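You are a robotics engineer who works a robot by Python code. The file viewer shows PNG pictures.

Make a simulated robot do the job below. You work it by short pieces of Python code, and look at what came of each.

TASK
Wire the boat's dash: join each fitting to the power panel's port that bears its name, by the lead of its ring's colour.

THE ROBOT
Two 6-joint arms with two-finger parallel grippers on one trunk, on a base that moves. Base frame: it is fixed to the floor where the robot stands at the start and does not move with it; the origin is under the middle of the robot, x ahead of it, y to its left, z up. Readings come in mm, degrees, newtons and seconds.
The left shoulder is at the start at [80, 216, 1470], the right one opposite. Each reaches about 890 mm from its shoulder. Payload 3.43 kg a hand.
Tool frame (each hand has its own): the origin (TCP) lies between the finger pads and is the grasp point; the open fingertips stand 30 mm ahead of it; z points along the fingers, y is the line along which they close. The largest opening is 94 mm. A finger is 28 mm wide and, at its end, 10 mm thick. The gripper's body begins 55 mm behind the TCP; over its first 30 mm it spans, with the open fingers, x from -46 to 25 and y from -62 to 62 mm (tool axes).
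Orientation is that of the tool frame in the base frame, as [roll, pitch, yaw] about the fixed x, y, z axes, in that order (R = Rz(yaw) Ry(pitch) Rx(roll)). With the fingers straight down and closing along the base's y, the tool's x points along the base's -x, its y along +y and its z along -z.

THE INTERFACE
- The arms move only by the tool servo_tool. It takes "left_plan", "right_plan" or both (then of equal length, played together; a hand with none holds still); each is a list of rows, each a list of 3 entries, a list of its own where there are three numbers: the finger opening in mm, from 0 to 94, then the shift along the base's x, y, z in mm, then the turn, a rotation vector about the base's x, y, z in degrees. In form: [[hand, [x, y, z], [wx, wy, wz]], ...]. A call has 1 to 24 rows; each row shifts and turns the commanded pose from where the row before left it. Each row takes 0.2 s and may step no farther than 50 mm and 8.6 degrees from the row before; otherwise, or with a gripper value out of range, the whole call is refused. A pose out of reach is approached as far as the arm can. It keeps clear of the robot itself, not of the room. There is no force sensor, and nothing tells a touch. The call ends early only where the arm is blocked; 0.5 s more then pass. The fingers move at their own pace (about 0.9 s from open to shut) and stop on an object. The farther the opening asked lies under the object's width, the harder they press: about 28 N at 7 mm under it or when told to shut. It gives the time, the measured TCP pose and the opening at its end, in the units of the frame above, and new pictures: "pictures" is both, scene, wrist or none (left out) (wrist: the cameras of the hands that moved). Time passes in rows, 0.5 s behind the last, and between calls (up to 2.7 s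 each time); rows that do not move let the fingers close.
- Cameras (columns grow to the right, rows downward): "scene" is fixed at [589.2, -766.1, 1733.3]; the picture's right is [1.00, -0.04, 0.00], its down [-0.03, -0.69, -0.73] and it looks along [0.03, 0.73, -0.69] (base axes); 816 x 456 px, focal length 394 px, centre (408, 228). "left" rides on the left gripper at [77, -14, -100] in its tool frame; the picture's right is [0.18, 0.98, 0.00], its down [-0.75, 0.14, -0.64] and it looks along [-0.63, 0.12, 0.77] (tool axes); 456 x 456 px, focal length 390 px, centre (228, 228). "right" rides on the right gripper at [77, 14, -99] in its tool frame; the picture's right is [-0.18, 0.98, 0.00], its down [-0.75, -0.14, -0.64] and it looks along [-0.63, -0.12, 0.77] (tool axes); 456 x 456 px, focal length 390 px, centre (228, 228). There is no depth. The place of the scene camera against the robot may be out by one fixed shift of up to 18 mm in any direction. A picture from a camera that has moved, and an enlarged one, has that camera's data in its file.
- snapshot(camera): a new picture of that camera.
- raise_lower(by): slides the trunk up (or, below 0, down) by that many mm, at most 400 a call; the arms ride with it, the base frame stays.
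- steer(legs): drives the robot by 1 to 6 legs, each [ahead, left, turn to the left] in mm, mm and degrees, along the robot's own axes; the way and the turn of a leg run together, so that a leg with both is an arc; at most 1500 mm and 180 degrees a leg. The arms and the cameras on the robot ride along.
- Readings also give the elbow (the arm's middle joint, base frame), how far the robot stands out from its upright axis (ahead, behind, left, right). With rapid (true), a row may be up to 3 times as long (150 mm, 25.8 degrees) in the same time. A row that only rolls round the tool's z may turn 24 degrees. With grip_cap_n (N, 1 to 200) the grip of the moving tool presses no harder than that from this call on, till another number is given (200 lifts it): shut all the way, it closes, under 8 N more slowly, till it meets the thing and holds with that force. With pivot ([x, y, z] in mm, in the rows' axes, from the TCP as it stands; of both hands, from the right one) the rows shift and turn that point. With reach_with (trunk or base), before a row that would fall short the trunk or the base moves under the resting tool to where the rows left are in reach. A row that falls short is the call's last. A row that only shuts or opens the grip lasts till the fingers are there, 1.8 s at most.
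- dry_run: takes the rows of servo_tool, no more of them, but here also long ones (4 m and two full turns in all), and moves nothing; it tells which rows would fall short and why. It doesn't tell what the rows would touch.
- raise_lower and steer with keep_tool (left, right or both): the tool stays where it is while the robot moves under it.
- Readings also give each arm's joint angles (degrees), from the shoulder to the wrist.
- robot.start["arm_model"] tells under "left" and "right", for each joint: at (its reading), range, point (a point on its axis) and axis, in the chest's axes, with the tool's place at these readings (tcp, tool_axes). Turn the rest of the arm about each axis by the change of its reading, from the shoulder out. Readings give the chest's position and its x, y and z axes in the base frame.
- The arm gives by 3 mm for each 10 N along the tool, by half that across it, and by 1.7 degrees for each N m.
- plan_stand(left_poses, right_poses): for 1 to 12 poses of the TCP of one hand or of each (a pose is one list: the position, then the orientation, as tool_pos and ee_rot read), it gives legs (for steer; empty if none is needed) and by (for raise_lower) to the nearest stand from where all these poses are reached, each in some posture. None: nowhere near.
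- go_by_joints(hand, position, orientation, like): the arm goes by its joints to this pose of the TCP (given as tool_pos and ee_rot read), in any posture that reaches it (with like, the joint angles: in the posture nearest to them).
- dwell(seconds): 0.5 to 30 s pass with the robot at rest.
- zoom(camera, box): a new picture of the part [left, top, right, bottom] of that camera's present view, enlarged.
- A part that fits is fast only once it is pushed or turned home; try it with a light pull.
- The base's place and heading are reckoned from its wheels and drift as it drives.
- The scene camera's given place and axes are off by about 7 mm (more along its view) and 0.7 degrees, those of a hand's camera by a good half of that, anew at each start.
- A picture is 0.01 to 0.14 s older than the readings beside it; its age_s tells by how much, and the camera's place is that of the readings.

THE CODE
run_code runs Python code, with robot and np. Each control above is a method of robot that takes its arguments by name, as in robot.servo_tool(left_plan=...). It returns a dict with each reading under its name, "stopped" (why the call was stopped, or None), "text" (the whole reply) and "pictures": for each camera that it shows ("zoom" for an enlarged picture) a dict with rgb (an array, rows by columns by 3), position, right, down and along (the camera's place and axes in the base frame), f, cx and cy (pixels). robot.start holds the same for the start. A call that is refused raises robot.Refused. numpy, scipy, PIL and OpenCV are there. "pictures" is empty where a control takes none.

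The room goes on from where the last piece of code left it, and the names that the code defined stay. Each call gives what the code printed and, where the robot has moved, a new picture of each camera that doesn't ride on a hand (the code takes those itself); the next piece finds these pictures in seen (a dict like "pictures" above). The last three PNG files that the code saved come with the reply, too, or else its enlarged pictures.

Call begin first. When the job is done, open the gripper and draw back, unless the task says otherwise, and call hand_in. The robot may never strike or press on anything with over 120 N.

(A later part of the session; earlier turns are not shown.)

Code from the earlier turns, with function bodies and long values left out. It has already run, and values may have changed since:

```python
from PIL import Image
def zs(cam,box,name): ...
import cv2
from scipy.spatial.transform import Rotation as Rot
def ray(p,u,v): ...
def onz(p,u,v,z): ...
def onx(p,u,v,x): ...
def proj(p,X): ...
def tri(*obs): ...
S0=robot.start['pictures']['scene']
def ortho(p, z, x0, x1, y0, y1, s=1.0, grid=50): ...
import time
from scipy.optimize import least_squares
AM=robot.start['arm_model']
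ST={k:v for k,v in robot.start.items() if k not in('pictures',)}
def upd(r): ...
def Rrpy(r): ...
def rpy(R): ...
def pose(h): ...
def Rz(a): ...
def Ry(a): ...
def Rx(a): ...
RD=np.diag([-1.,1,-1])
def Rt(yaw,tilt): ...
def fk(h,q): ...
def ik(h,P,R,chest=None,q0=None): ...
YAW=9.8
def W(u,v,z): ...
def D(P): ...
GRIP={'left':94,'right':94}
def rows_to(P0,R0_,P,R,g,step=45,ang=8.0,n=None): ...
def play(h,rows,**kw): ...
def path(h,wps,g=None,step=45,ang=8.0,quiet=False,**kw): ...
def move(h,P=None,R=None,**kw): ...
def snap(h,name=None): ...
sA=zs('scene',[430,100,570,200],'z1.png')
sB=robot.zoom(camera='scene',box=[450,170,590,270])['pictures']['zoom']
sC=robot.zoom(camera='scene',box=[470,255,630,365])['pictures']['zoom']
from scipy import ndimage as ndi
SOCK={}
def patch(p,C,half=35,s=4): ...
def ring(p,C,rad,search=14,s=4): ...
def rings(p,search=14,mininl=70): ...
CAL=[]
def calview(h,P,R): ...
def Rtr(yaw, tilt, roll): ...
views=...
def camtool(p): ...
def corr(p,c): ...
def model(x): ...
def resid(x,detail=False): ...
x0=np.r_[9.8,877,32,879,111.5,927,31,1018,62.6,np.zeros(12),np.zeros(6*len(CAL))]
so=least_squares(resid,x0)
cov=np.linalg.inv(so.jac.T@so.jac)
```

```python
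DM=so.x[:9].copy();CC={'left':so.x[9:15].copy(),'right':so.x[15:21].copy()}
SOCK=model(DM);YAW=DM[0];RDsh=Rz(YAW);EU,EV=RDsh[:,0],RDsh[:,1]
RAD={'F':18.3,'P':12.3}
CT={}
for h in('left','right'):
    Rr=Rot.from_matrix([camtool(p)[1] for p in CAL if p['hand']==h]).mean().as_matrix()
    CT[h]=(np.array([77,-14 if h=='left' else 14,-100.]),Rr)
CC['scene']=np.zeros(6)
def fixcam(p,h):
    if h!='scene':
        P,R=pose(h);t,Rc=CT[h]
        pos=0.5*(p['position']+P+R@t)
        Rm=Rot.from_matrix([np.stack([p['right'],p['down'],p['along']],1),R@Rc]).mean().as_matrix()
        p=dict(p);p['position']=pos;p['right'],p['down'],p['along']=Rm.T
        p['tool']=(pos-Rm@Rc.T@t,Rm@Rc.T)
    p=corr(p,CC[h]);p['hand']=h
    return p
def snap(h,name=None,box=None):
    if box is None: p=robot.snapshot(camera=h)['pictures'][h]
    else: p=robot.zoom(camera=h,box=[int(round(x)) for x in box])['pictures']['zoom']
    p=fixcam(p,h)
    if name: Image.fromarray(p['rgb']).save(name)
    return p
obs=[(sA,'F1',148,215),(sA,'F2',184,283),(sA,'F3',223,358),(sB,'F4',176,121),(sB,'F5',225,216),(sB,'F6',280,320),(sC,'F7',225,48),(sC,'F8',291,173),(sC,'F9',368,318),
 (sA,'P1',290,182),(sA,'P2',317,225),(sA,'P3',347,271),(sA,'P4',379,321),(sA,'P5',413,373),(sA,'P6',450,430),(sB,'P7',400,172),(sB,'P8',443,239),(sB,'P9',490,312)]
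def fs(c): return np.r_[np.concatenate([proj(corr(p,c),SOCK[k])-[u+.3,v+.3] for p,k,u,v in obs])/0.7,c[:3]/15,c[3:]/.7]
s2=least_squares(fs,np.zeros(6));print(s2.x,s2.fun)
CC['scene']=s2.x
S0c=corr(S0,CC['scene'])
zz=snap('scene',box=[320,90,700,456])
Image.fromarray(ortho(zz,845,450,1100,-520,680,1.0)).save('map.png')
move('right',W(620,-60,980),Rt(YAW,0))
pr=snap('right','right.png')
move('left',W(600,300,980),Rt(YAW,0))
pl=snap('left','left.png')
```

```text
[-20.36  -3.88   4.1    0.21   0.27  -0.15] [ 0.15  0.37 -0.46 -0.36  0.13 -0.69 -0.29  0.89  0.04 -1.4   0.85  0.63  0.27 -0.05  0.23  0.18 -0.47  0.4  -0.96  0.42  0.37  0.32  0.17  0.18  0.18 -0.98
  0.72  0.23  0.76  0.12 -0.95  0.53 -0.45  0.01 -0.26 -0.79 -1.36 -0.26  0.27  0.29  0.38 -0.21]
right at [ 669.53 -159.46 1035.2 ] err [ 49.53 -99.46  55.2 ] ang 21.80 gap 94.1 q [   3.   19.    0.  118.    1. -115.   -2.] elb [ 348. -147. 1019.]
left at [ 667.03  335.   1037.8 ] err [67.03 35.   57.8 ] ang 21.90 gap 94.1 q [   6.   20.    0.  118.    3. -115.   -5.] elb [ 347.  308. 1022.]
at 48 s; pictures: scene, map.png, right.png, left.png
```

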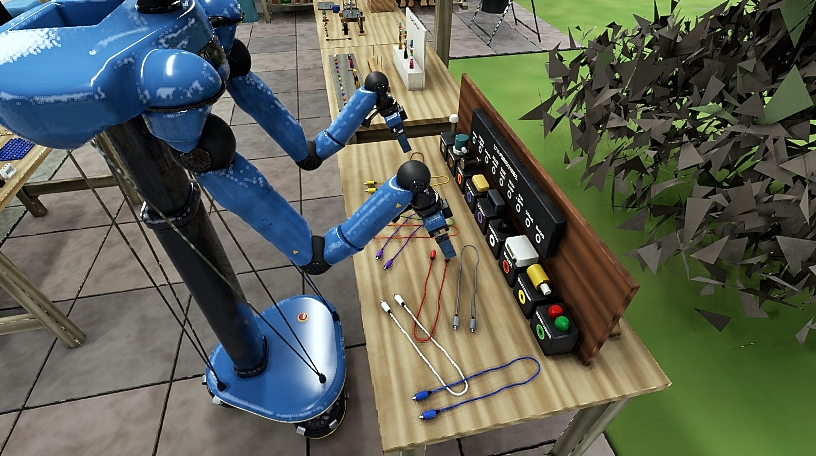

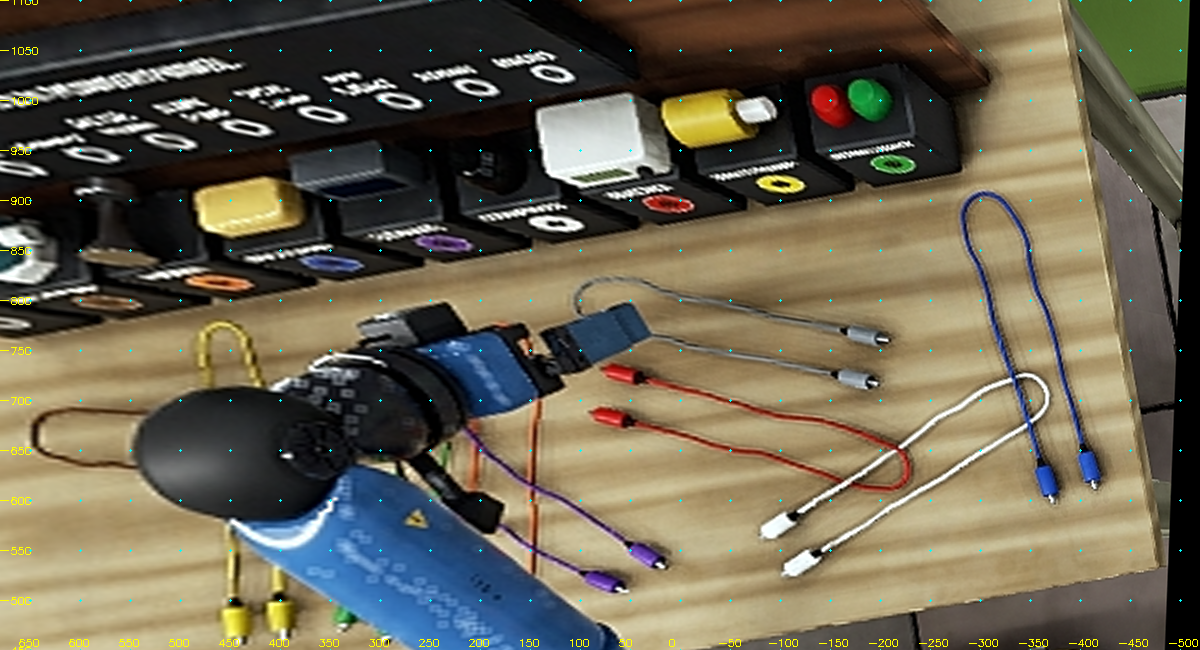

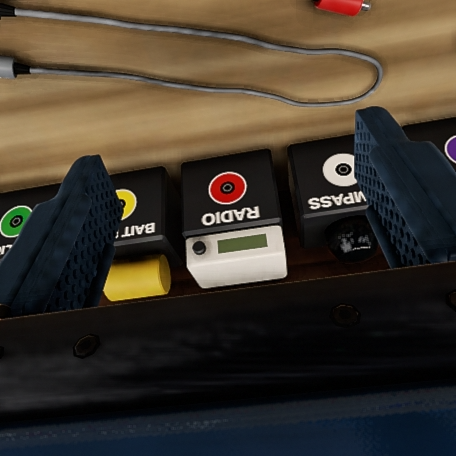

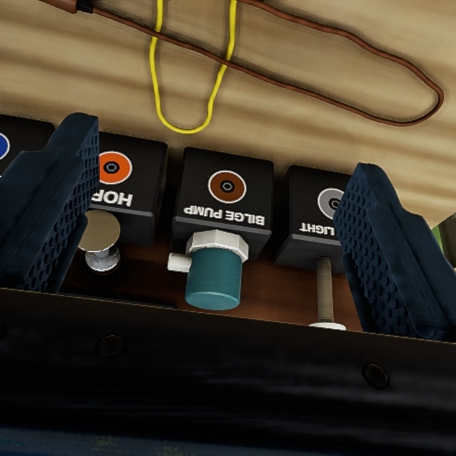

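```python
class Unreach(Exception): pass
def checkpath(h,wps,chest=None,q0=None,start=None,margin=1.0,verbose=False):
    P0,R0_=pose(h) if start is None else start
    q=np.array(ST[h+'_joint angles'] if q0 is None else q0,float);rg=np.array(AM[h]['range']);worst=99;elmin=9999
    for P,R in wps:
        if P is None: P=P0
        if R is None: R=R0_
        for g,dp,w in rows_to(P0,R0_,P,R,0,60,12):
            P0=P0+dp;R0_=Rot.from_rotvec(np.radians(w)).as_matrix()@R0_
            q,e,el=ik(h,P0,R0_,chest,q)
            if e>0.5 or q[3]<18: return False,'fails at %s q=%s e=%.1f'%(D(P0).round(),q.round(),e),q
            if D(el)[0]>380 and el[2]<945: return False,'elbow low %s'%D(el),q
    return True,'ok',q
def path(h,wps,g=None,step=45,ang=8.0,quiet=False,check=True,start=None,**kw):
    if check:
        ok,msg,_=checkpath(h,wps)
        if not ok: raise Unreach(msg)
    P0,R0_=pose(h) if start is None else start
    rows=[]
    if g is None: g=GRIP[h]
    for P,R in wps:
        if P is None: P=P0
        if R is None: R=R0_
        rows+=rows_to(P0,R0_,P,R,g,step,ang); P0,R0_=np.array(P,float),R
    r=play(h,rows,**kw)
    CMD[h]=(P0,R0_)
    p,rr=pose(h)
    e=D(p-P0); ea=np.degrees(Rot.from_matrix(rr@R0_.T).magnitude())
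    if not quiet or np.linalg.norm(e)>3 or ea>1.5: print(h,'at',D(p),'err',e,'ang %.2f'%ea,'gap',ST[h+'_finger_gap'],'q',np.round(ST[h+'_joint angles']),'elb',D(ST[h+'_elbow']).round())
    if np.linalg.norm(e)>15 or ea>6:
        print(r['text']); raise Unreach('fell short')
    return r
CMD={}
r=upd(robot.raise_lower(by=100,keep_tool='both'));print(D(pose('left')[0]),D(pose('right')[0]),ST['chest position'])
move('right',W(670,-60,940),Rt(YAW,10))
pr1=snap('right','z1.png')
move('right',W(690,-90,920),Rt(YAW+70,25))
pr2=snap('right','z2.png')
```

```text
[ 667.51  335.42 1037.4 ] [ 669.6  -159.06 1035.  ] [100.2, 91.8, 1447.6]
right at [670.09 -62.4  941.8 ] err [ 0.09 -2.4   1.8 ] ang 0.11 gap 94.1 q [-10.  15.   0.  89.  -2. -94.  10.] elb [ 319. -120. 1106.]
right at [690.04 -88.73 920.3 ] err [0.04 1.27 0.3 ] ang 0.31 gap 94.1 q [  4.  18.   0.  78.  24. -88. -73.] elb [ 343. -152. 1115.]
at 53 s; pictures: scene, z1.png, z2.png
```

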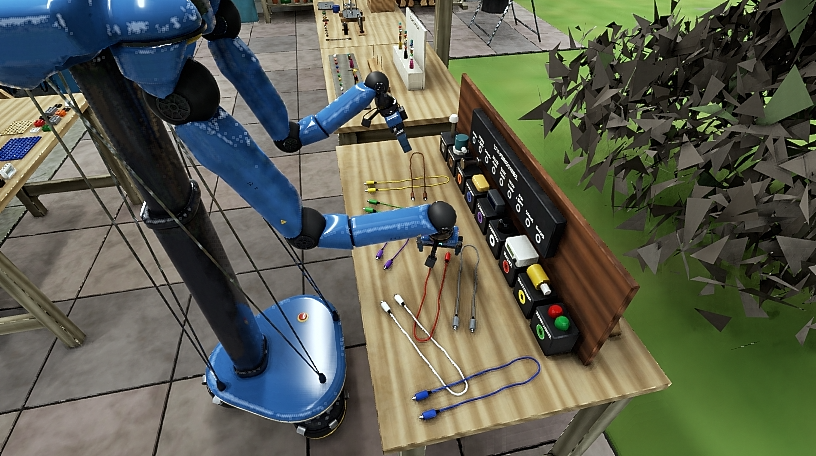

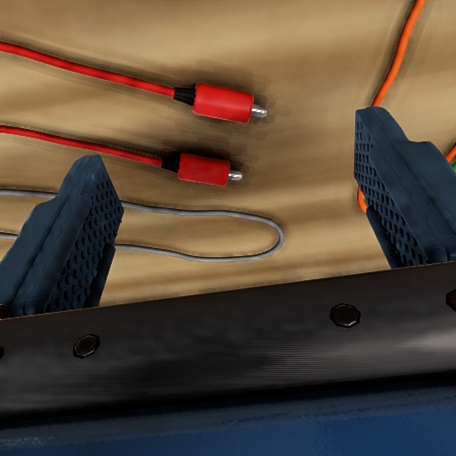

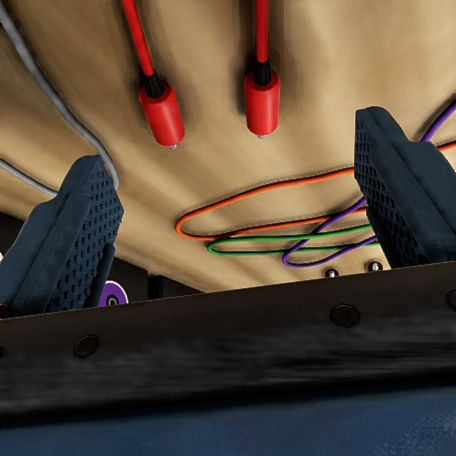

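```python
pr3=snap('right','z1.png',box=[120,40,300,170])
move('right',W(690,-60,920),Rt(YAW,5))
pr4=snap('right','z2.png')
pr5=snap('right','z3.png',box=[150,50,310,210])
```

```text
right at [689.39 -61.72 918.4 ] err [-0.61 -1.72 -1.6 ] ang 0.33 gap 94.1 q [-10.  21.   0.  76.  -1. -92.  10.] elb [ 356. -112. 1124.]
at 56 s; pictures: scene, z1.png, z2.png, z3.png
```

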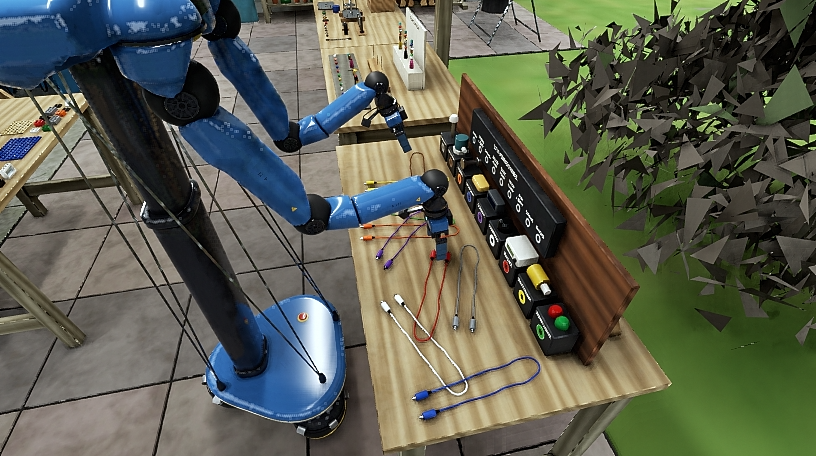

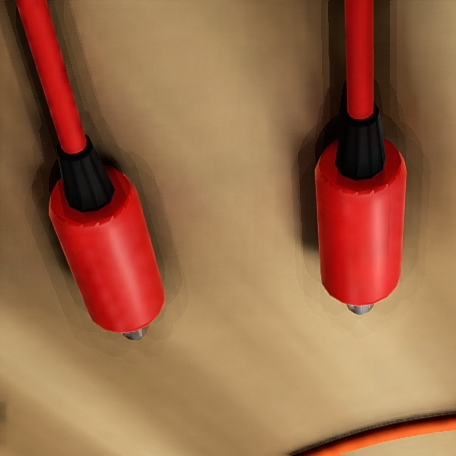

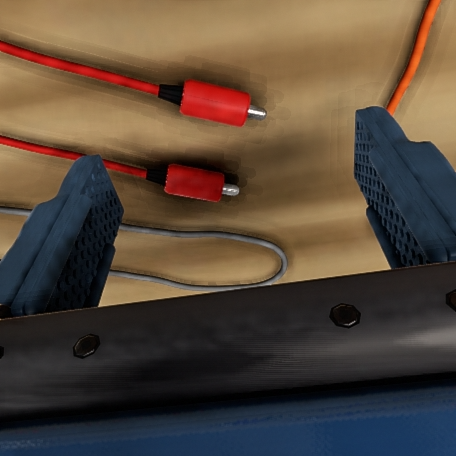

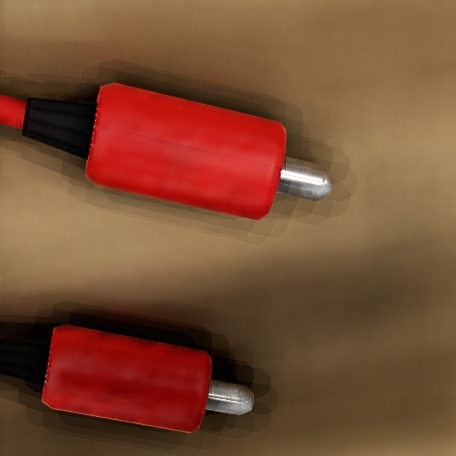

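```python
for nm,o in [('tipA',[(pr5,332,187),(pr3,360,309),(pr1,267.5,112.5)]),('bootA',[(pr5,25,117),(pr3,360,110),(pr1,175,93.5)]),('rearA',[(pr5,92,133),(pr3,360,165),(pr1,195,98)]),('tipB',[(pr5,253,402),(pr3,135,333),(pr1,242,176)]),('rearB',[(pr5,47,366),(pr3,92,195)])]:
    X,e=tri(*o);print(nm,D(X),e)
X=tri((pr5,332,187),(pr3,360,309))[0]
dep=(X-pr5['position'])@pr5['along'];print(dep/pr5['f'])
for uv in [(92,133),(281,175),(332,187),(25,117)]: print(D(onz(pr5,*uv,X[2])))
# bottom edge of the fitting boxes
for uv in [(183,160),(270,149)]:
    o,d=ray(pr,*uv);t=(DM[1]-o@EU)/(d@EU);print(D(o+t*d))
for uv in [(184,148),(274,161)]:
    o,d=ray(pl,*uv);t=(DM[1]-o@EU)/(d@EU);print(D(o+t*d))
```

```text
tipA [689.73 -43.29 859.59] [0.3, 0.1, 0.2]
bootA [670.51 -85.86 859.11] [0.3, 0.3, 0.5]
rearA [674.47 -76.87 859.9 ] [0.3, 0.0, 0.3]
tipB [729.37 -62.   859.27] [0.1, 0.2, 0.2]
rearB [713.56 -95.61 860.31] [0.1, 0.1]
0.15266451384533355
[674.45 -77.13 859.79]
[686.36 -50.86 859.79]
[689.82 -43.49 859.79]
[670.25 -86.   859.79]
[ 861.64 -225.26  849.18]
[ 861.64 -137.81  853.81]
[861.64 311.92 855.66]
[861.64 402.55 852.56]
at 56 s; pictures: none, as the robot has not moved
```

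```python
move('right',W(760,-182,950),Rt(YAW,25))
def zr(h,n=1): return play(h,[[GRIP[h],[0,0,0],[0,0,0]]]*n)
for i in range(8):
    if i<4: zr('right')
    else:
        play('right',[[94,[10,20,10],[0,0,3]]]);play('right',[[94,[-10,-20,-10],[0,0,-3]]])
    p=snap('right');r=ring(p,SOCK['F7'],18.3)
    print(D(pose('right')[0]),ST['right_ee_rot'],D(p['tool'][0]),r['uv'],D(r['X']-SOCK['F7']),'%.2f'%r['r'],ST['chest position'],ST['t'])
```

```text
right at [ 760.77 -181.03  950.9 ] err [0.77 0.97 0.9 ] ang 0.21 gap 94.1 q [  5.  20.   0.  79.   2. -75.  -5.] elb [ 355. -157. 1117.]
[ 759.05 -180.42  950.5 ] [180.0, 25.1, -170.1] [ 760.12 -180.74  950.1 ] [243.16 202.2 ] [-0.   -0.66 -1.79] 18.19 [100.6, 93.0, 1447.0] 57.8
[ 759.28 -180.87  950.3 ] [180.0, 25.1, -170.1] [ 760.34 -181.19  949.94] [243.96 202.83] [-0.   -0.64 -1.3 ] 18.20 [100.9, 92.5, 1447.0] 58.0
[ 759.25 -180.46  950.5 ] [180.0, 25.1, -170.1] [ 760.27 -180.78  950.15] [243.64 202.65] [-0.   -0.43 -1.29] 18.21 [100.7, 92.9, 1447.0] 58.3
[ 759.31 -180.67  950.4 ] [180.0, 25.1, -170.1] [ 760.38 -180.99  950.04] [243.77 202.64] [ 0.   -0.55 -1.33] 18.20 [100.8, 92.6, 1447.0] 58.6
[ 759.77 -180.95  951.6 ] [180.0, 25.1, -170.2] [ 759.53 -180.19  951.64] [243.76 201.36] [-0.    0.15 -1.06] 18.19 [100.5, 92.5, 1447.0] 60.2
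[ 760.45 -181.68  951.8 ] [179.8, 25.1, -170.1] [ 760.43 -181.11  951.2 ] [243.14 201.6 ] [ 0.   -0.67 -1.  ] 18.25 [100.2, 91.1, 1447.8] 61.7
[ 761.44 -181.86  949.7 ] [179.7, 25.1, -170.1] [ 760.17 -181.38  950.8 ] [244.4  202.59] [ 0.   -0.04 -0.56] 18.17 [100.4, 91.5, 1447.8] 63.2
[ 761.22 -181.92  951.  ] [179.5, 25.1, -170.2] [ 761.3  -181.64  951.2 ] [243.48 202.21] [ 0.   -0.7   0.09] 18.16 [100.3, 90.9, 1447.5] 64.7
at 65 s; pictures: scene
```

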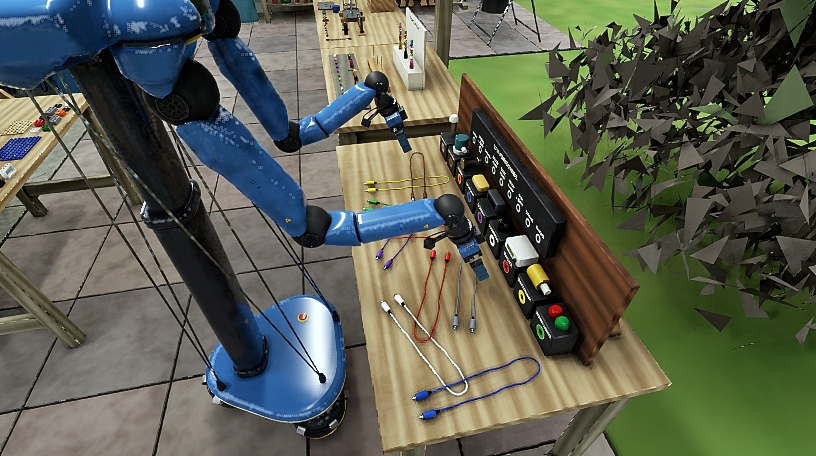

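```python
from scipy.optimize import minimize
ZP=859.6;ZT=851.6;PL=28.5;PR=8.0;PIN=8.0
TH=np.linspace(0,2*np.pi,32,endpoint=False)
def frame(ax):
    e1=np.cross([0,0,1.],ax);e1/=np.linalg.norm(e1);return e1,np.cross(ax,e1)
def cyl(C,ax,prof):
    e1,e2=frame(ax);c=np.cos(TH)[:,None]*e1+np.sin(TH)[:,None]*e2
    return np.concatenate([C+ax*s+c*r for s,r in prof])
BODY=[(-PL/2,PR-1),(-PL/2+1,PR),(PL/2-1.5,PR),(PL/2,PR-1.5)]
PINP=[(PL/2,2.6),(PL/2+6.3,2.6),(PL/2+7.5,1.8),(PL/2+8,.6)]
BOOT=[(-PL/2,4.4),(-PL/2-10,2.9)]
def hull(p,pts):
    return cv2.convexHull(proj(p,pts).astype(np.float32))[:,0,:]
def axv(yaw,pitch=0):
    y,t=np.radians(yaw),np.radians(pitch);return np.array([np.cos(y)*np.cos(t),np.sin(y)*np.cos(t),np.sin(t)])
def drawplug(p,C,ax,im=None,sc=1,col=(0,255,255)):
    if im is None: im=cv2.resize(p['rgb'],None,fx=sc,fy=sc,interpolation=cv2.INTER_CUBIC)
    for prof in(BODY,PINP,BOOT):
        cv2.polylines(im,[((hull(p,cyl(C,ax,prof))*sc-.5)*16).round().astype(np.int32)],True,col,1,cv2.LINE_AA,4)
    return im
def sdf(hl,X,Y):
    a=hl;b=np.roll(hl,-1,0);d=b-a;L=np.linalg.norm(d,axis=1);k=L>1e-4;a=a[k];d=d[k]/L[k,None]
    n=np.stack([d[:,1],-d[:,0]],1)
    if ((hl.mean(0)-a)*n).sum(1).mean()>0: n=-n
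    return (X[...,None]*n[:,0]+Y[...,None]*n[:,1]-(a*n).sum(1)).max(-1)
def colmask(rgb,col):
    hsv=cv2.cvtColor(cv2.GaussianBlur(rgb,(0,0),0.8),cv2.COLOR_RGB2HSV).astype(float);H,S,V=hsv[...,0]*2,hsv[...,1]/255,hsv[...,2]/255
    if col=='red': return ((H<12)|(H>340))&(S>.45)&(V>.2)
    if col=='orange': return (H>8)&(H<27)&(S>.6)&(V>.35)
    if col=='yellow': return (H>44)&(H<65)&(S>.55)&(V>.3)
    if col=='green': return (H>90)&(H<160)&(S>.3)&(V>.12)
    if col=='blue': return (H>215)&(H<245)&(S>.5)&(V>.2)
    if col=='purple': return (H>250)&(H<300)&(S>.3)&(V>.15)
    if col=='brown': return (H>5)&(H<27)&(S>.3)&(V>.14)
    if col=='white': return (S<.24)&(V>.45)
    if col=='grey': return (S<.2)&(V>.2)
def fitplug(ps,col,C0,yaw0,free_z=False,free_pitch=False,pitch0=0):
    data=[]
    for p in ps:
        m=colmask(p['rgb'],col);uv=proj(p,C0);sc=p['f']/((C0-p['position'])@p['along'])
        r=int(32*sc);st=max(1,int(sc/2.5))
        H,Wd=m.shape
        ys=np.arange(max(0,int(uv[1])-r),min(H,int(uv[1])+r),st);xs=np.arange(max(0,int(uv[0])-r),min(Wd,int(uv[0])+r),st)
        Y,X=np.meshgrid(ys,xs,indexing='ij');data.append((p,X+.5,Y+.5,np.where(m[Y,X],1.,-.7),sc,st))
    def un(x):
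        return np.array([x[0],x[1],x[3] if free_z else C0[2]]),axv(x[2],x[4] if free_pitch else pitch0)
    def cost(x,soft):
        C,ax=un(x);t=0
        for p,X,Y,w,sc,st in data:
            d=sdf(hull(p,cyl(C,ax,BODY)),X,Y)/sc
            t-=(w*np.clip(.5-d/soft,0,1)).sum()*(st/sc)**2
        return t
    x=np.array([C0[0],C0[1],yaw0,C0[2],pitch0],float)
    act=[0,1,2]+([3] if free_z else [])+([4] if free_pitch else [])
    for soft,stp in((4,[4,4,12,2,6]),(1.,[1,1,3,1,3])):
        def f(y):
            xx=x.copy();xx[act]=y;return cost(xx,soft)
        s=minimize(f,x[act],method='Nelder-Mead',options=dict(initial_simplex=np.vstack([x[act],x[act]+np.diag(np.array(stp)[act])]),xatol=.05,fatol=.02))
        x[act]=s.x
    C,ax=un(x);q=[]
    for p,X,Y,w,sc,st in data:
        ins=sdf(hull(p,cyl(C,ax,BODY)),X,Y)<0;q.append(round(float((w[ins]>0).mean()),2))
    return C,x[2],(x[4] if free_pitch else pitch0),q
t=time.time()
res=[]
for C0 in (W(680,-62,ZP),W(719,-82,ZP)):
    for ps in ([pr5],[pr3],[pr1],[pr2]):
        C,y,pt,q=fitplug(ps,'red',C0,YAW+62);print(D(C),y-YAW,q)
    C,y,pt,q=fitplug([pr5,pr3,pr1],'red',C0,YAW+62,True,True);print('all',D(C),y-YAW,pt,q);res.append((C,y,pt))
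print(time.time()-t)
for p,n in((pr5,'z1.png'),(pr3,'z2.png')):
    im=p['rgb'].copy()
    for C,y,pt in res: drawplug(p,C,axv(y,pt),im)
    Image.fromarray(im).save(n)
```

```text
[680.34 -64.52 859.6 ] 66.39585013545108 [0.9]
[680.44 -63.03 859.6 ] 67.21880364220235 [0.76]
[680.39 -64.15 859.6 ] 66.75782257548121 [0.92]
[680.63 -62.21 859.6 ] 67.42984034858742 [0.76]
all [680.44 -64.09 859.41] 65.58005836030352 -3.6549889607658868 [0.89, 0.78, 0.91]
[719.76 -83.13 859.6 ] 66.5468611155714 [0.91]
[720.47 -81.51 859.6 ] 64.90443524809177 [0.77]
[719.82 -82.52 859.6 ] 66.78692493121977 [0.9]
[720.9  -80.68 859.6 ] 64.94167548723794 [0.77]
all [719.96 -82.41 859.61] 63.47235345087158 -5.069076642974408 [0.89, 0.79, 0.89]
28.763523817062378
at 65 s; pictures: z1.png, z2.png
```

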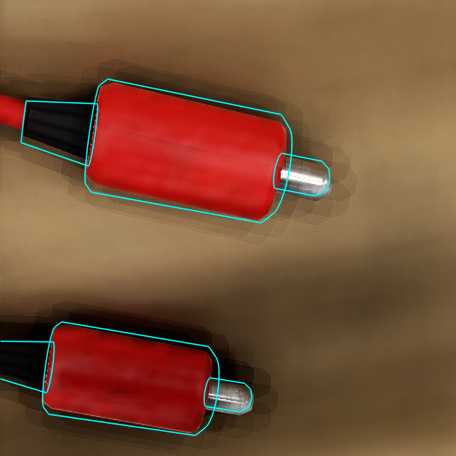

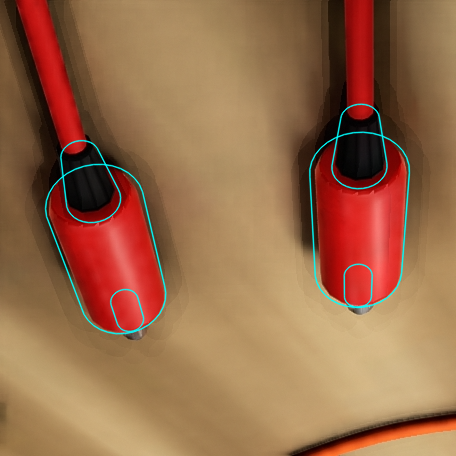

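```python
PL=28.0;PR=7.5;ZT=ZP-PR
TH=np.linspace(0,2*np.pi,20,endpoint=False)
BODY=[(-PL/2,PR-.8),(-PL/2+.8,PR),(PL/2-1.5,PR),(PL/2,PR-1.5)]
PINP=[(PL/2,2.6),(PL/2+6.3,2.6),(PL/2+7.5,1.8),(PL/2+8.2,.6)]
BOOT=[(-PL/2,4.4),(-PL/2-10,2.9)]
def hull(p,pts):
    return cv2.convexHull(proj(p,pts).astype(np.float32))[:,0,:]
def polysum(hl,cum):
    # sum of weights inside a convex polygon, from row-wise cumulative sums
    H,W1=cum.shape
    y0,y1=hl[:,1].min(),hl[:,1].max()
    ys=y0+(np.arange(120)+.5)*(y1-y0)/120
    a=hl;b=np.roll(hl,-1,0);dy=b[:,1]-a[:,1];dy=np.where(np.abs(dy)<1e-9,1e-9,dy)
    t=(ys[:,None]-a[:,1])/dy;xs=a[:,0]+t*(b[:,0]-a[:,0]);ok=(t>=0)&(t<=1)
    xl=np.where(ok,xs,1e9).min(1);xr=np.where(ok,xs,-1e9).max(1)
    f=lambda x:ndi.map_coordinates(cum,[ys-.5,x],order=1,mode='nearest')
    return (f(xr)-f(xl)).sum()*(y1-y0)/120
def wmap(p,col):
    m=colmask(p['rgb'],col);w=np.where(m,1.,-.8)
    dark=p['rgb'].max(2)<34
    w[dark&~m]=0.0
    return w
def fitplug(ps,col,C0,yaw0,free_z=False,free_pitch=False,pitch0=0,wide=True):
    data=[]
    for p in ps:
        sc=p['f']/((C0-p['position'])@p['along']);w=wmap(p,col);cums=[]
        for sg in(2.5,.3):
            ww=cv2.GaussianBlur(w,(0,0),max(.5,sg*sc));cums.append(np.c_[np.zeros(len(ww)),np.cumsum(ww,1)])
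        data.append((p,cums,sc,w))
    def un(x): return np.array([x[0],x[1],x[3]]),axv(x[2],x[4])
    def cost(x,k):
        C,ax=un(x);pts=cyl(C,ax,BODY)
        return -sum(polysum(hull(p,pts).astype(float),cums[k])/sc**2 for p,cums,sc,w in data)
    x=np.array([C0[0],C0[1],yaw0,C0[2],pitch0],float)
    act=[0,1,2]+([3] if free_z else [])+([4] if free_pitch else [])
    for k,stp in((0,[4,4,12,2,6]),(1,[1,1,3,1,3])):
        if k==0 and not wide: continue
        def f(y):
            xx=x.copy();xx[act]=y;return cost(xx,k)
        s=minimize(f,x[act],method='Nelder-Mead',options=dict(initial_simplex=np.vstack([x[act],x[act]+np.diag(np.array(stp)[act])]),xatol=.03,fatol=.01))
        x[act]=s.x
    C,ax=un(x);q=[]
    for p,cums,sc,w in data:
        hl=hull(p,cyl(C,ax,BODY));q.append(round(float(polysum(hl.astype(float),cums[1])/cv2.contourArea(hl)),2))
    return C,x[2],x[4],q
t=time.time()
res=[]
for C0 in (W(680,-62,ZP),W(719,-82,ZP)):
    for ps in ([pr5],[pr3],[pr1],[pr2]):
        C,y,pt,q=fitplug(ps,'red',C0,YAW+62);print(D(C),y-YAW,q)
    C,y,pt,q=fitplug([pr5,pr3,pr1],'red',C0,YAW+62,True,True);print('all',D(C),y-YAW,pt,q);res.append((C,y,pt))
print(time.time()-t)
TILT=25
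# plug centre relative to the TCP: 14.5 ahead along the plug, 27 below
def grasp_pose(C,yaw,tilt=None,clear=1.5):
    tilt=TILT if tilt is None else tilt
    c,s=np.cos(np.radians(tilt)),np.sin(np.radians(tilt))
    ahead=30*s+14*c+3.0-PL/2
    z=ZT+clear+30*c+14*s
    P=C-axv(yaw)*ahead;P[2]=z
    return P,Rt(yaw,tilt)
def zoombox(h,X,mm=45):
    P,R=pose(h);t,Rc=CT[h];Rm=R@Rc
    p=corr(dict(position=P+R@t,right=Rm[:,0],down=Rm[:,1],along=Rm[:,2],f=389.6,cx=228,cy=228),CC[h])
    uv=proj(p,X);r=max(38,mm*p['f']/((X-p['position'])@p['along']));r=min(r,227)
    uv=np.clip(uv,r,456-r)
    return [uv[0]-r,uv[1]-r,uv[0]+r,uv[1]+r]
def scenebox(X,mm=80):
    uv=proj(S0c,X);r=max(38,mm*S0c['f']/((X-S0c['position'])@S0c['along']))
    rx=r*816/456
    u=np.clip(uv[0],rx,816-rx);v=np.clip(uv[1],r,456-r)
    return [u-rx,v-r,u+rx,v+r]
C,y,_=res[1]
Pg,Rg=grasp_pose(C,y)
move('right',Pg+[0,0,30],Rg,g=40)
p=snap('right',box=zoombox('right',C,35))
C2,y2,_,q=fitplug([p],'red',C,y);print(D(C2),y2-YAW,q)
Image.fromarray(drawplug(p,C2,axv(y2))).save('z1.png')
snap('scene','z2.png',box=scenebox(C+[0,0,30]));
```

```text
[680.15 -64.44 859.6 ] 65.41824591160935 [0.94]
[680.11 -64.08 859.6 ] 66.11068260399261 [0.79]
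[680.3  -64.12 859.6 ] 65.77639192385328 [0.95]
[680.05 -64.13 859.6 ] 66.33073871441071 [0.75]
all [680.1  -64.27 859.81] 65.50309535252549 -0.9183669159652552 [0.93, 0.79, 0.94]
[719.56 -83.01 859.6 ] 65.14539635393437 [0.95]
[719.93 -82.29 859.6 ] 65.86406475308812 [0.8]
[719.8 -82.5 859.6] 65.23804702733224 [0.93]
[719.96 -82.18 859.6 ] 65.97478219506888 [0.77]
all [719.56 -82.72 859.85] 65.07515920873433 -1.065353792389251 [0.94, 0.79, 0.93]
2.1187193393707275
right at [712.23 -95.36 916.2 ] err [-1.28  0.38 -0.51] ang 0.48 gap 40.5 q [  4.  20.   0.  73.  23. -84. -69.] elb [ 354. -153. 1123.]
[718.24 -86.02 859.85] 66.05056841940151 [0.75]
at 67 s; pictures: scene, z1.png, z2.png
```

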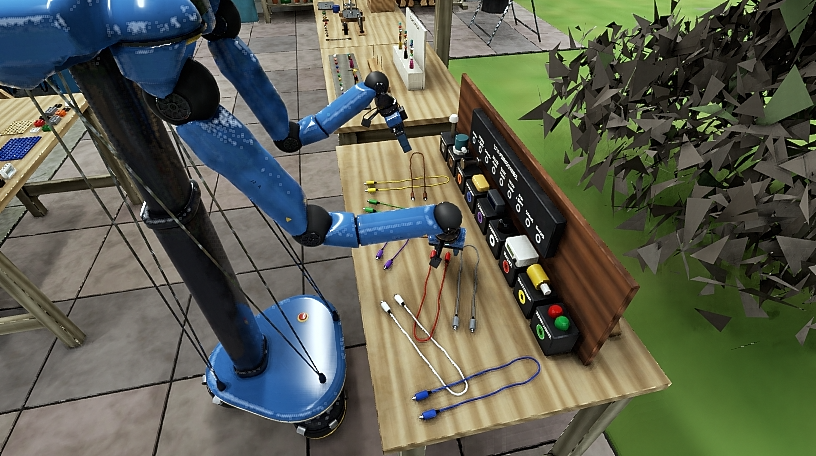

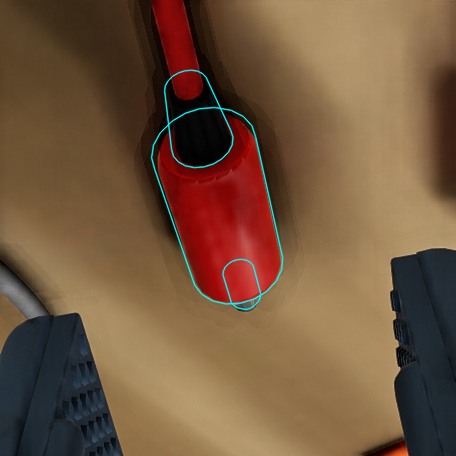

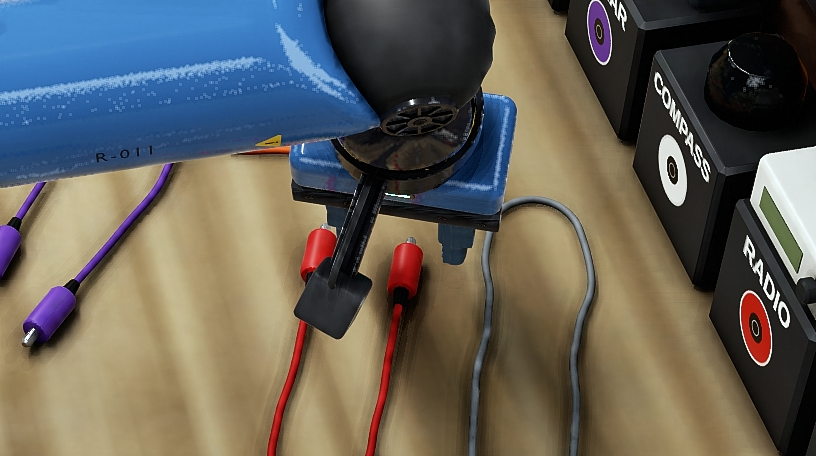

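```python
def cums_of(w,sc,sgs=(2.5,.3)):
    out=[]
    for sg in sgs:
        ww=cv2.GaussianBlur(w,(0,0),max(.5,sg*sc));out.append(np.c_[np.zeros(len(ww)),np.cumsum(ww,1)])
    return out
def blackmask(rgb):
    g=cv2.GaussianBlur(rgb,(0,0),.8).astype(int);mx=g.max(2);mn=g.min(2)
    return (mx<50)&(mx-mn<9)
def plugscore(p,C,ax,cw,cb):
    hb=hull(p,cyl(C,ax,BODY));ht=hull(p,cyl(C,ax,BOOT))
    s=polysum(hb.astype(float),cw)+polysum(ht.astype(float),cb)
    ar,it=cv2.intersectConvexConvex(hb,ht)
    if ar>1 and it is not None and len(it)>2:
        rear=(p['position']-(C-ax*PL/2))@ax<0
        s-=polysum(it[:,0,:].astype(float),cw if rear else cb)
    return s,cv2.contourArea(hb)+cv2.contourArea(ht)-max(ar,0)
def fitplug(ps,col,C0,yaw0,free_z=False,free_pitch=False,pitch0=0,wide=True):
    data=[]
    for p in ps:
        sc=p['f']/((C0-p['position'])@p['along']);m=colmask(p['rgb'],col);b=blackmask(p['rgb'])&~m
        data.append((p,cums_of(np.where(m,1.,-.8),sc),cums_of(np.where(b,1.,-.8),sc),sc))
    def un(x): return np.array([x[0],x[1],x[3]]),axv(x[2],x[4])
    def cost(x,k):
        C,ax=un(x)
        return -sum(plugscore(p,C,ax,cw[k],cb[k])[0]/sc**2 for p,cw,cb,sc in data)
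    x=np.array([C0[0],C0[1],yaw0,C0[2],pitch0],float)
    act=[0,1,2]+([3] if free_z else [])+([4] if free_pitch else [])
    for k,stp in((0,[4,4,12,2,6]),(1,[1,1,3,1,3])):
        if k==0 and not wide: continue
        def f(y):
            xx=x.copy();xx[act]=y;return cost(xx,k)
        s=minimize(f,x[act],method='Nelder-Mead',options=dict(initial_simplex=np.vstack([x[act],x[act]+np.diag(np.array(stp)[act])]),xatol=.03,fatol=.01))
        x[act]=s.x
    C,ax=un(x);q=[]
    for p,cw,cb,sc in data:
        s,a=plugscore(p,C,ax,cw[1],cb[1]);q.append(round(float(s/a),2))
    return C,x[2],x[4],q
for ps in ([pr5],[pr3],[pr1],[pr2],[p]):
    C2,y2,pt,q=fitplug(ps,'red',C,y);print(D(C2),y2-YAW,q)
Image.fromarray(drawplug(p,C2,axv(y2))).save('z1.png')
print(fitplug([pr5,pr3,pr1,p],'red',C,y,True,True))
move('right',Pg+[0,0,6],Rg,g=36,step=12)
p6=snap('right',box=zoombox('right',C,35))
C3,y3,_,q=fitplug([p6],'red',C,y);print(D(C3),y3-YAW,q)
Image.fromarray(drawplug(p6,C3,axv(y3))).save('z2.png')
snap('scene','z3.png',box=scenebox(C+[0,0,30]));
```

```text
[719.46 -83.03 859.85] 64.90114377225834 [0.9]
[719.63 -82.8  859.85] 66.14653408421782 [0.79]
[719.46 -82.64 859.85] 63.63440728522889 [0.84]
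[719.54 -82.96 859.85] 66.55727218050404 [0.71]
[718.22 -85.91 859.85] 65.44282929636218 [0.77]
(array([723.24,  42.59, 859.47]), np.float64(75.99352636907577), np.float64(2.442226544808607), [0.9, 0.76, 0.85, 0.7])
right at [712.59 -95.63 893.1 ] err [-0.92  0.11  0.39] ang 0.21 gap 35.7 q [  4.  21.   0.  68.  24. -80. -71.] elb [ 360. -153. 1122.]
[716.97 -87.69 859.85] 64.87344894479384 [0.71]
at 68 s; pictures: scene, z1.png, z2.png, z3.png
```

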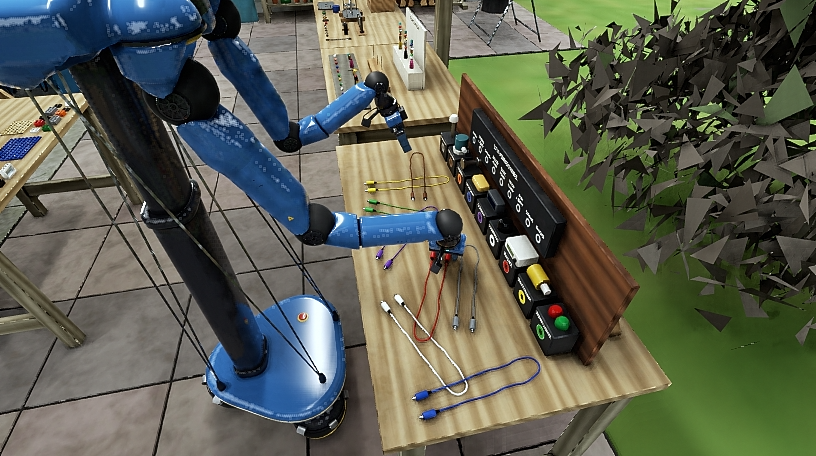

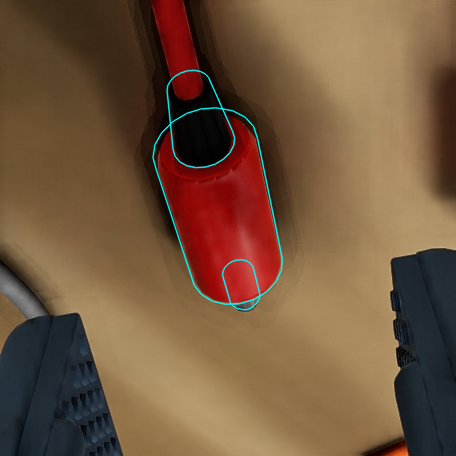

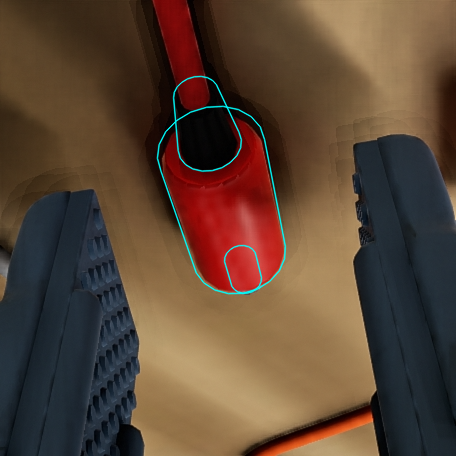

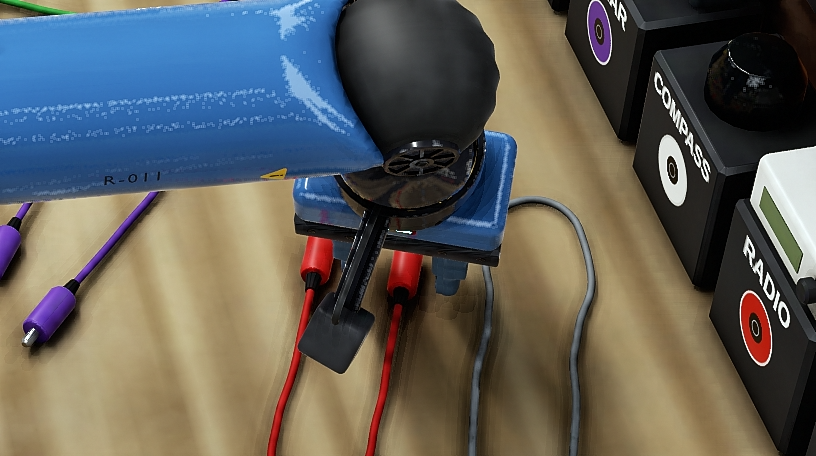

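```python
upd(robot.dwell(seconds=0.5))
p7=snap('right',box=zoombox('right',C,35))
C3,y3,_,q=fitplug([p7],'red',C,y);print(D(C3),y3-YAW,q,D(p7['tool'][0]),D(p6['tool'][0]),D(pose('right')[0]))
p8=snap('right')
C3,y3,_,q=fitplug([p8],'red',C,y);print(D(C3),y3-YAW,q)
print(fitplug([p7],'red',C,y,True,False))
for pp in(p6,p7,p8,pr3): print({k:v for k,v in pp.items() if k not in('rgb','tool')})
im=drawplug(p8,C,axv(y),sc=2)
# finger outlines by the given sizes
P,R=p8['tool'];g=ST['right_finger_gap']/2
for s in(-1,1):
    pts=np.array([[14,s*g,-10],[14,s*g,30],[-14,s*g,30],[-14,s*g,-10]])@R.T+P
    cv2.polylines(im,[(proj(p8,pts)*2).round().astype(np.int32)],False,(255,255,0),1)
Image.fromarray(im).save('z1.png')
```

```text
[717.56 -87.59 859.85] 64.89524037404937 [0.72] [712.94 -95.87 892.94] [712.82 -95.94 893.05] [712.7  -95.55 893.  ]
[717.37 -87.86 859.85] 66.1189075564026 [0.64]
(array([723.89,  42.86, 855.68]), np.float64(75.54267347783593), np.float64(0.0), [0.81])
{'position': array([677.36, -77.37, 953.52]), 'right': array([-0.91,  0.41,  0.09]), 'down': array([0.25, 0.37, 0.9 ]), 'along': array([ 0.33,  0.84, -0.43]), 'f': 1015.2, 'cx': 234.5, 'cy': 414.3, 'age_s': 0.113, 'hand': 'right'}
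{'position': array([677.46, -77.27, 953.42]), 'right': array([-0.91,  0.41,  0.09]), 'down': array([0.25, 0.37, 0.9 ]), 'along': array([ 0.33,  0.84, -0.43]), 'f': 1015.2, 'cx': 234.5, 'cy': 414.3, 'age_s': 0.125, 'hand': 'right'}
{'position': array([677.46, -77.27, 953.42]), 'right': array([-0.91,  0.41,  0.09]), 'down': array([0.25, 0.37, 0.9 ]), 'along': array([ 0.33,  0.84, -0.43]), 'f': 389.6, 'cx': 228.0, 'cy': 228.0, 'age_s': 0.125, 'hand': 'right'}
{'position': array([662.16, -77.7 , 980.59]), 'right': array([-0.94,  0.32,  0.08]), 'down': array([0.21, 0.38, 0.9 ]), 'along': array([ 0.26,  0.87, -0.43]), 'f': 987.0, 'cx': 273.6, 'cy': 539.6, 'age_s': 0.13, 'hand': 'right'}
at 68 s; pictures: scene, z1.png
```

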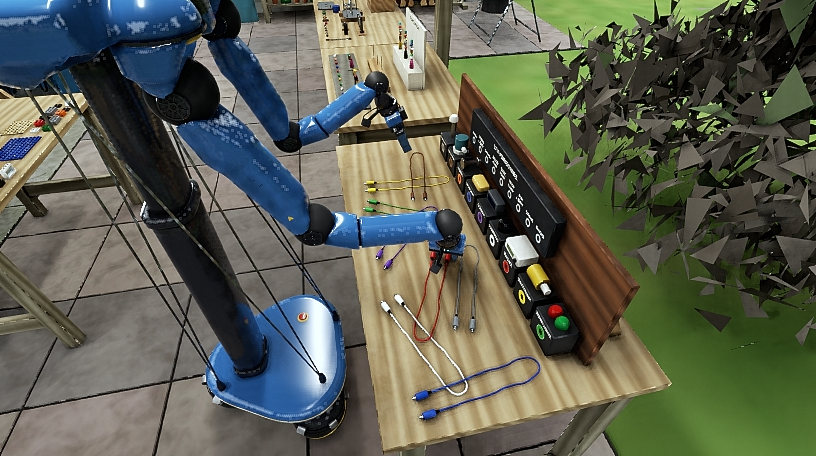

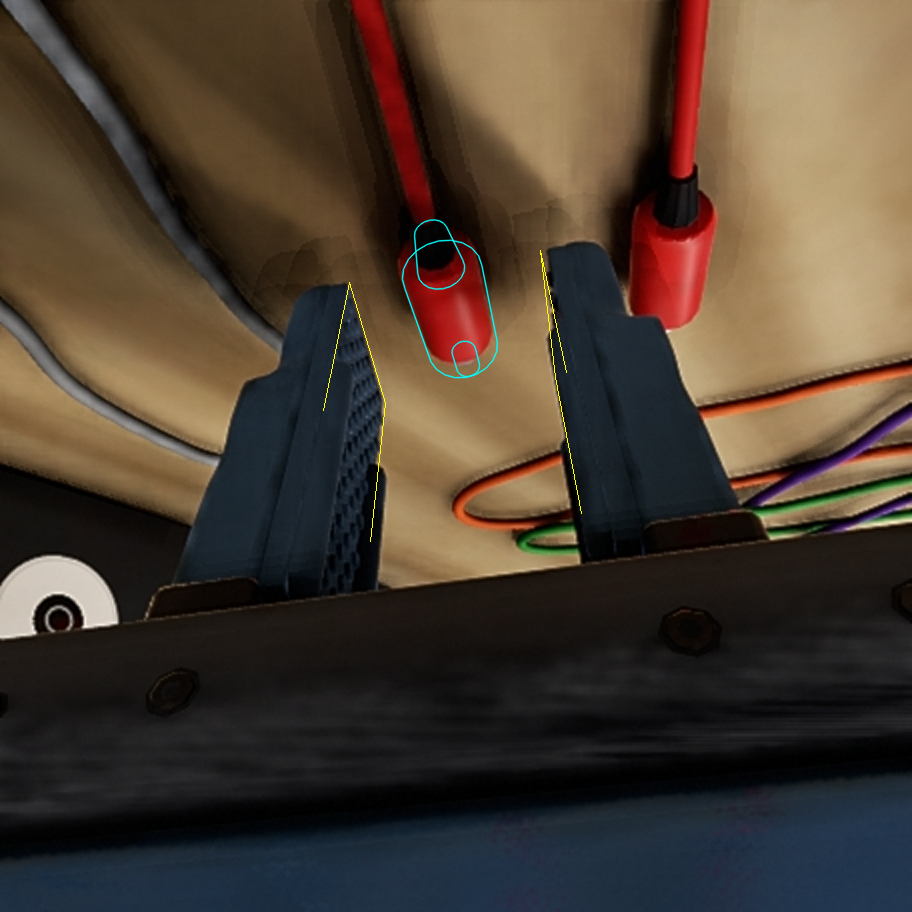

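```python
CA,yA,_=res[0]
r_=fitplug([p8],'red',CA,yA);print('A in p8',D(r_[0]),r_[1]-YAW,r_[3])
VV=[]
for dz,g in((30,36),(30,94),(60,94),(60,36)):
    move('right',Pg+[0,0,dz],Rg,g=GRIP['right'],quiet=True)
    play('right',[[g,[0,0,0],[0,0,0]]])
    upd(robot.dwell(seconds=0.5))
    pp=snap('right');VV.append(pp)
    out=[fitplug([pp],'red',c_,y_) for c_,y_,_ in res]
    print(dz,g,D(pp['tool'][0]),D(pp['position']),[(D(o[0]),o[3]) for o in out],ST['chest position'])
```

```text
A in p8 [678.75 -70.27 859.81] 68.8971453160481 [0.62]
30 36 [714.66 -95.96 918.19] [ 655.66 -193.14  978.62] [(array([680.17, -67.59, 859.81]), [0.71]), (array([719.36, -85.68, 859.85]), [0.73])] [101.3, 91.9, 1447.4]
30 94 [713.81 -96.19 916.28] [ 654.48 -193.19  976.68] [(array([680.53, -67.65, 859.81]), [0.7]), (array([719.7 , -85.75, 859.85]), [0.7])] [101.1, 91.9, 1447.4]
60 94 [713.49 -96.29 944.88] [ 654.15 -193.34 1005.18] [(array([679.83, -68.52, 859.81]), [0.84]), (array([719.19, -86.03, 859.85]), [0.74])] [101.2, 91.9, 1447.4]
60 36 [713.77 -94.05 945.74] [ 654.46 -191.39 1005.62] [(array([679.88, -67.22, 859.81]), [0.81]), (array([719.17, -84.86, 859.85]), [0.74])] [101.2, 91.9, 1447.4]
at 77 s; pictures: scene
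```

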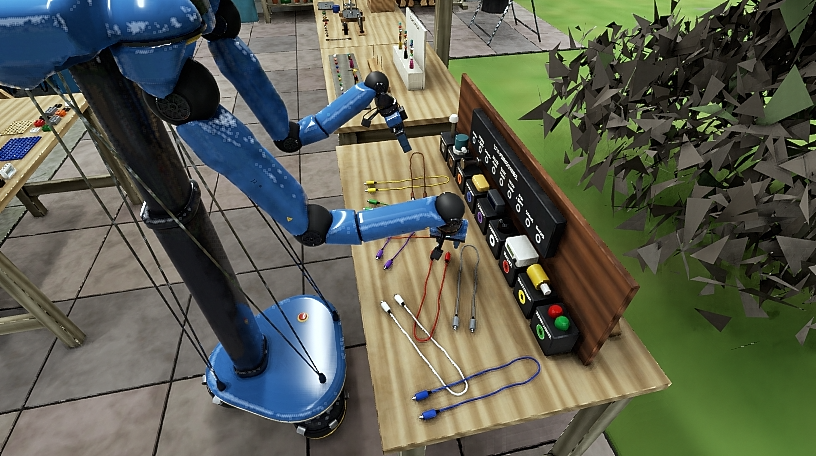

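```python
for c_,y_,_ in res:
    o=fitplug([p8]+VV,'red',c_,y_,True);print(D(o[0]),o[1]-YAW,o[3])
    o=fitplug([pr2,pr3],'red',c_,y_,True);print(' old',D(o[0]),o[1]-YAW,o[3])
    o=fitplug([pr1,pr4,pr5],'red',c_,y_,True);print(' old side',D(o[0]),o[1]-YAW,o[3])
for pp in (p,p6,p7):
    o=fitplug([pp],'red',C,y,True);print(D(o[0]),o[1]-YAW,o[3])
move('right',W(690,-90,920),Rt(YAW+70,25),g=94)
upd(robot.dwell(seconds=0.5))
pa=snap('right','z1.png',box=[120,40,300,170])
for c_,y_,_ in res:
    o=fitplug([pa],'red',c_,y_);print('again',D(o[0]),o[1]-YAW,o[3])
move('right',W(690,-60,920),Rt(YAW,5))
upd(robot.dwell(seconds=0.5))
pb=snap('right','z2.png',box=[150,50,310,210])
for c_,y_,_ in res:
    o=fitplug([pb],'red',c_,y_);print('again side',D(o[0]),o[1]-YAW,o[3])
    o=fitplug([pa,pb],'red',c_,y_,True);print('both',D(o[0]),o[1]-YAW,o[3])
print(pr3['tool'],pa['tool'])
```

```text
[680.56 -64.87 856.69] 66.55396552245628 [0.66, 0.73, 0.69, 0.85, 0.82]
 old [680.59 -62.39 857.56] 66.66186458009102 [0.75, 0.83]
 old side [680.31 -64.4  859.32] 65.57051771845917 [0.83, 0.84, 0.9]
[721.39 -81.95 855.42] 66.81709858953602 [0.7, 0.77, 0.71, 0.79, 0.77]
 old [721.3  -80.56 857.32] 66.45666257372417 [0.74, 0.83]
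 old side [719.1  -82.88 860.38] 64.05429895705647 [0.83, 0.87, 0.89]
[720.32 -82.46 856.15] 65.61584276336241 [0.84]
[719.94 -82.6  855.49] 65.55761564247547 [0.81]
[720.42 -82.73 855.68] 65.60349836563304 [0.81]
right at [690.1  -91.89 921.2 ] err [ 0.1  -1.89  1.2 ] ang 0.45 gap 93.9 q [  4.  18.   0.  78.  24. -88. -73.] elb [ 343. -149. 1115.]
again [679.45 -67.34 859.81] 66.53415102264381 [0.76]
again [718.56 -85.6  859.85] 65.85030398735441 [0.76]
right at [687.93 -60.24 919.6 ] err [-2.07 -0.24 -0.4 ] ang 0.35 gap 93.9 q [-10.  21.   0.  77.  -1. -92.  10.] elb [ 356. -114. 1120.]
again side [679.69 -63.82 859.81] 65.41311492924595 [0.88]
both [680.72 -64.18 857.21] 65.71066211483983 [0.8, 0.91]
again side [718.97 -82.31 859.85] 65.06228101421425 [0.89]
both [720.58 -82.92 857.36] 65.58565246494753 [0.8, 0.91]
(array([694.12,  31.81, 920.89]), array([[-0.15, -0.99,  0.07],
       [-0.89,  0.17,  0.42],
       [-0.43, -0.  , -0.9 ]])) (array([694.37,  28.17, 921.24]), array([[-0.15, -0.99,  0.07],
       [-0.9 ,  0.17,  0.41],
       [-0.42, -0.  , -0.91]]))
at 81 s; pictures: scene, z1.png, z2.png
```

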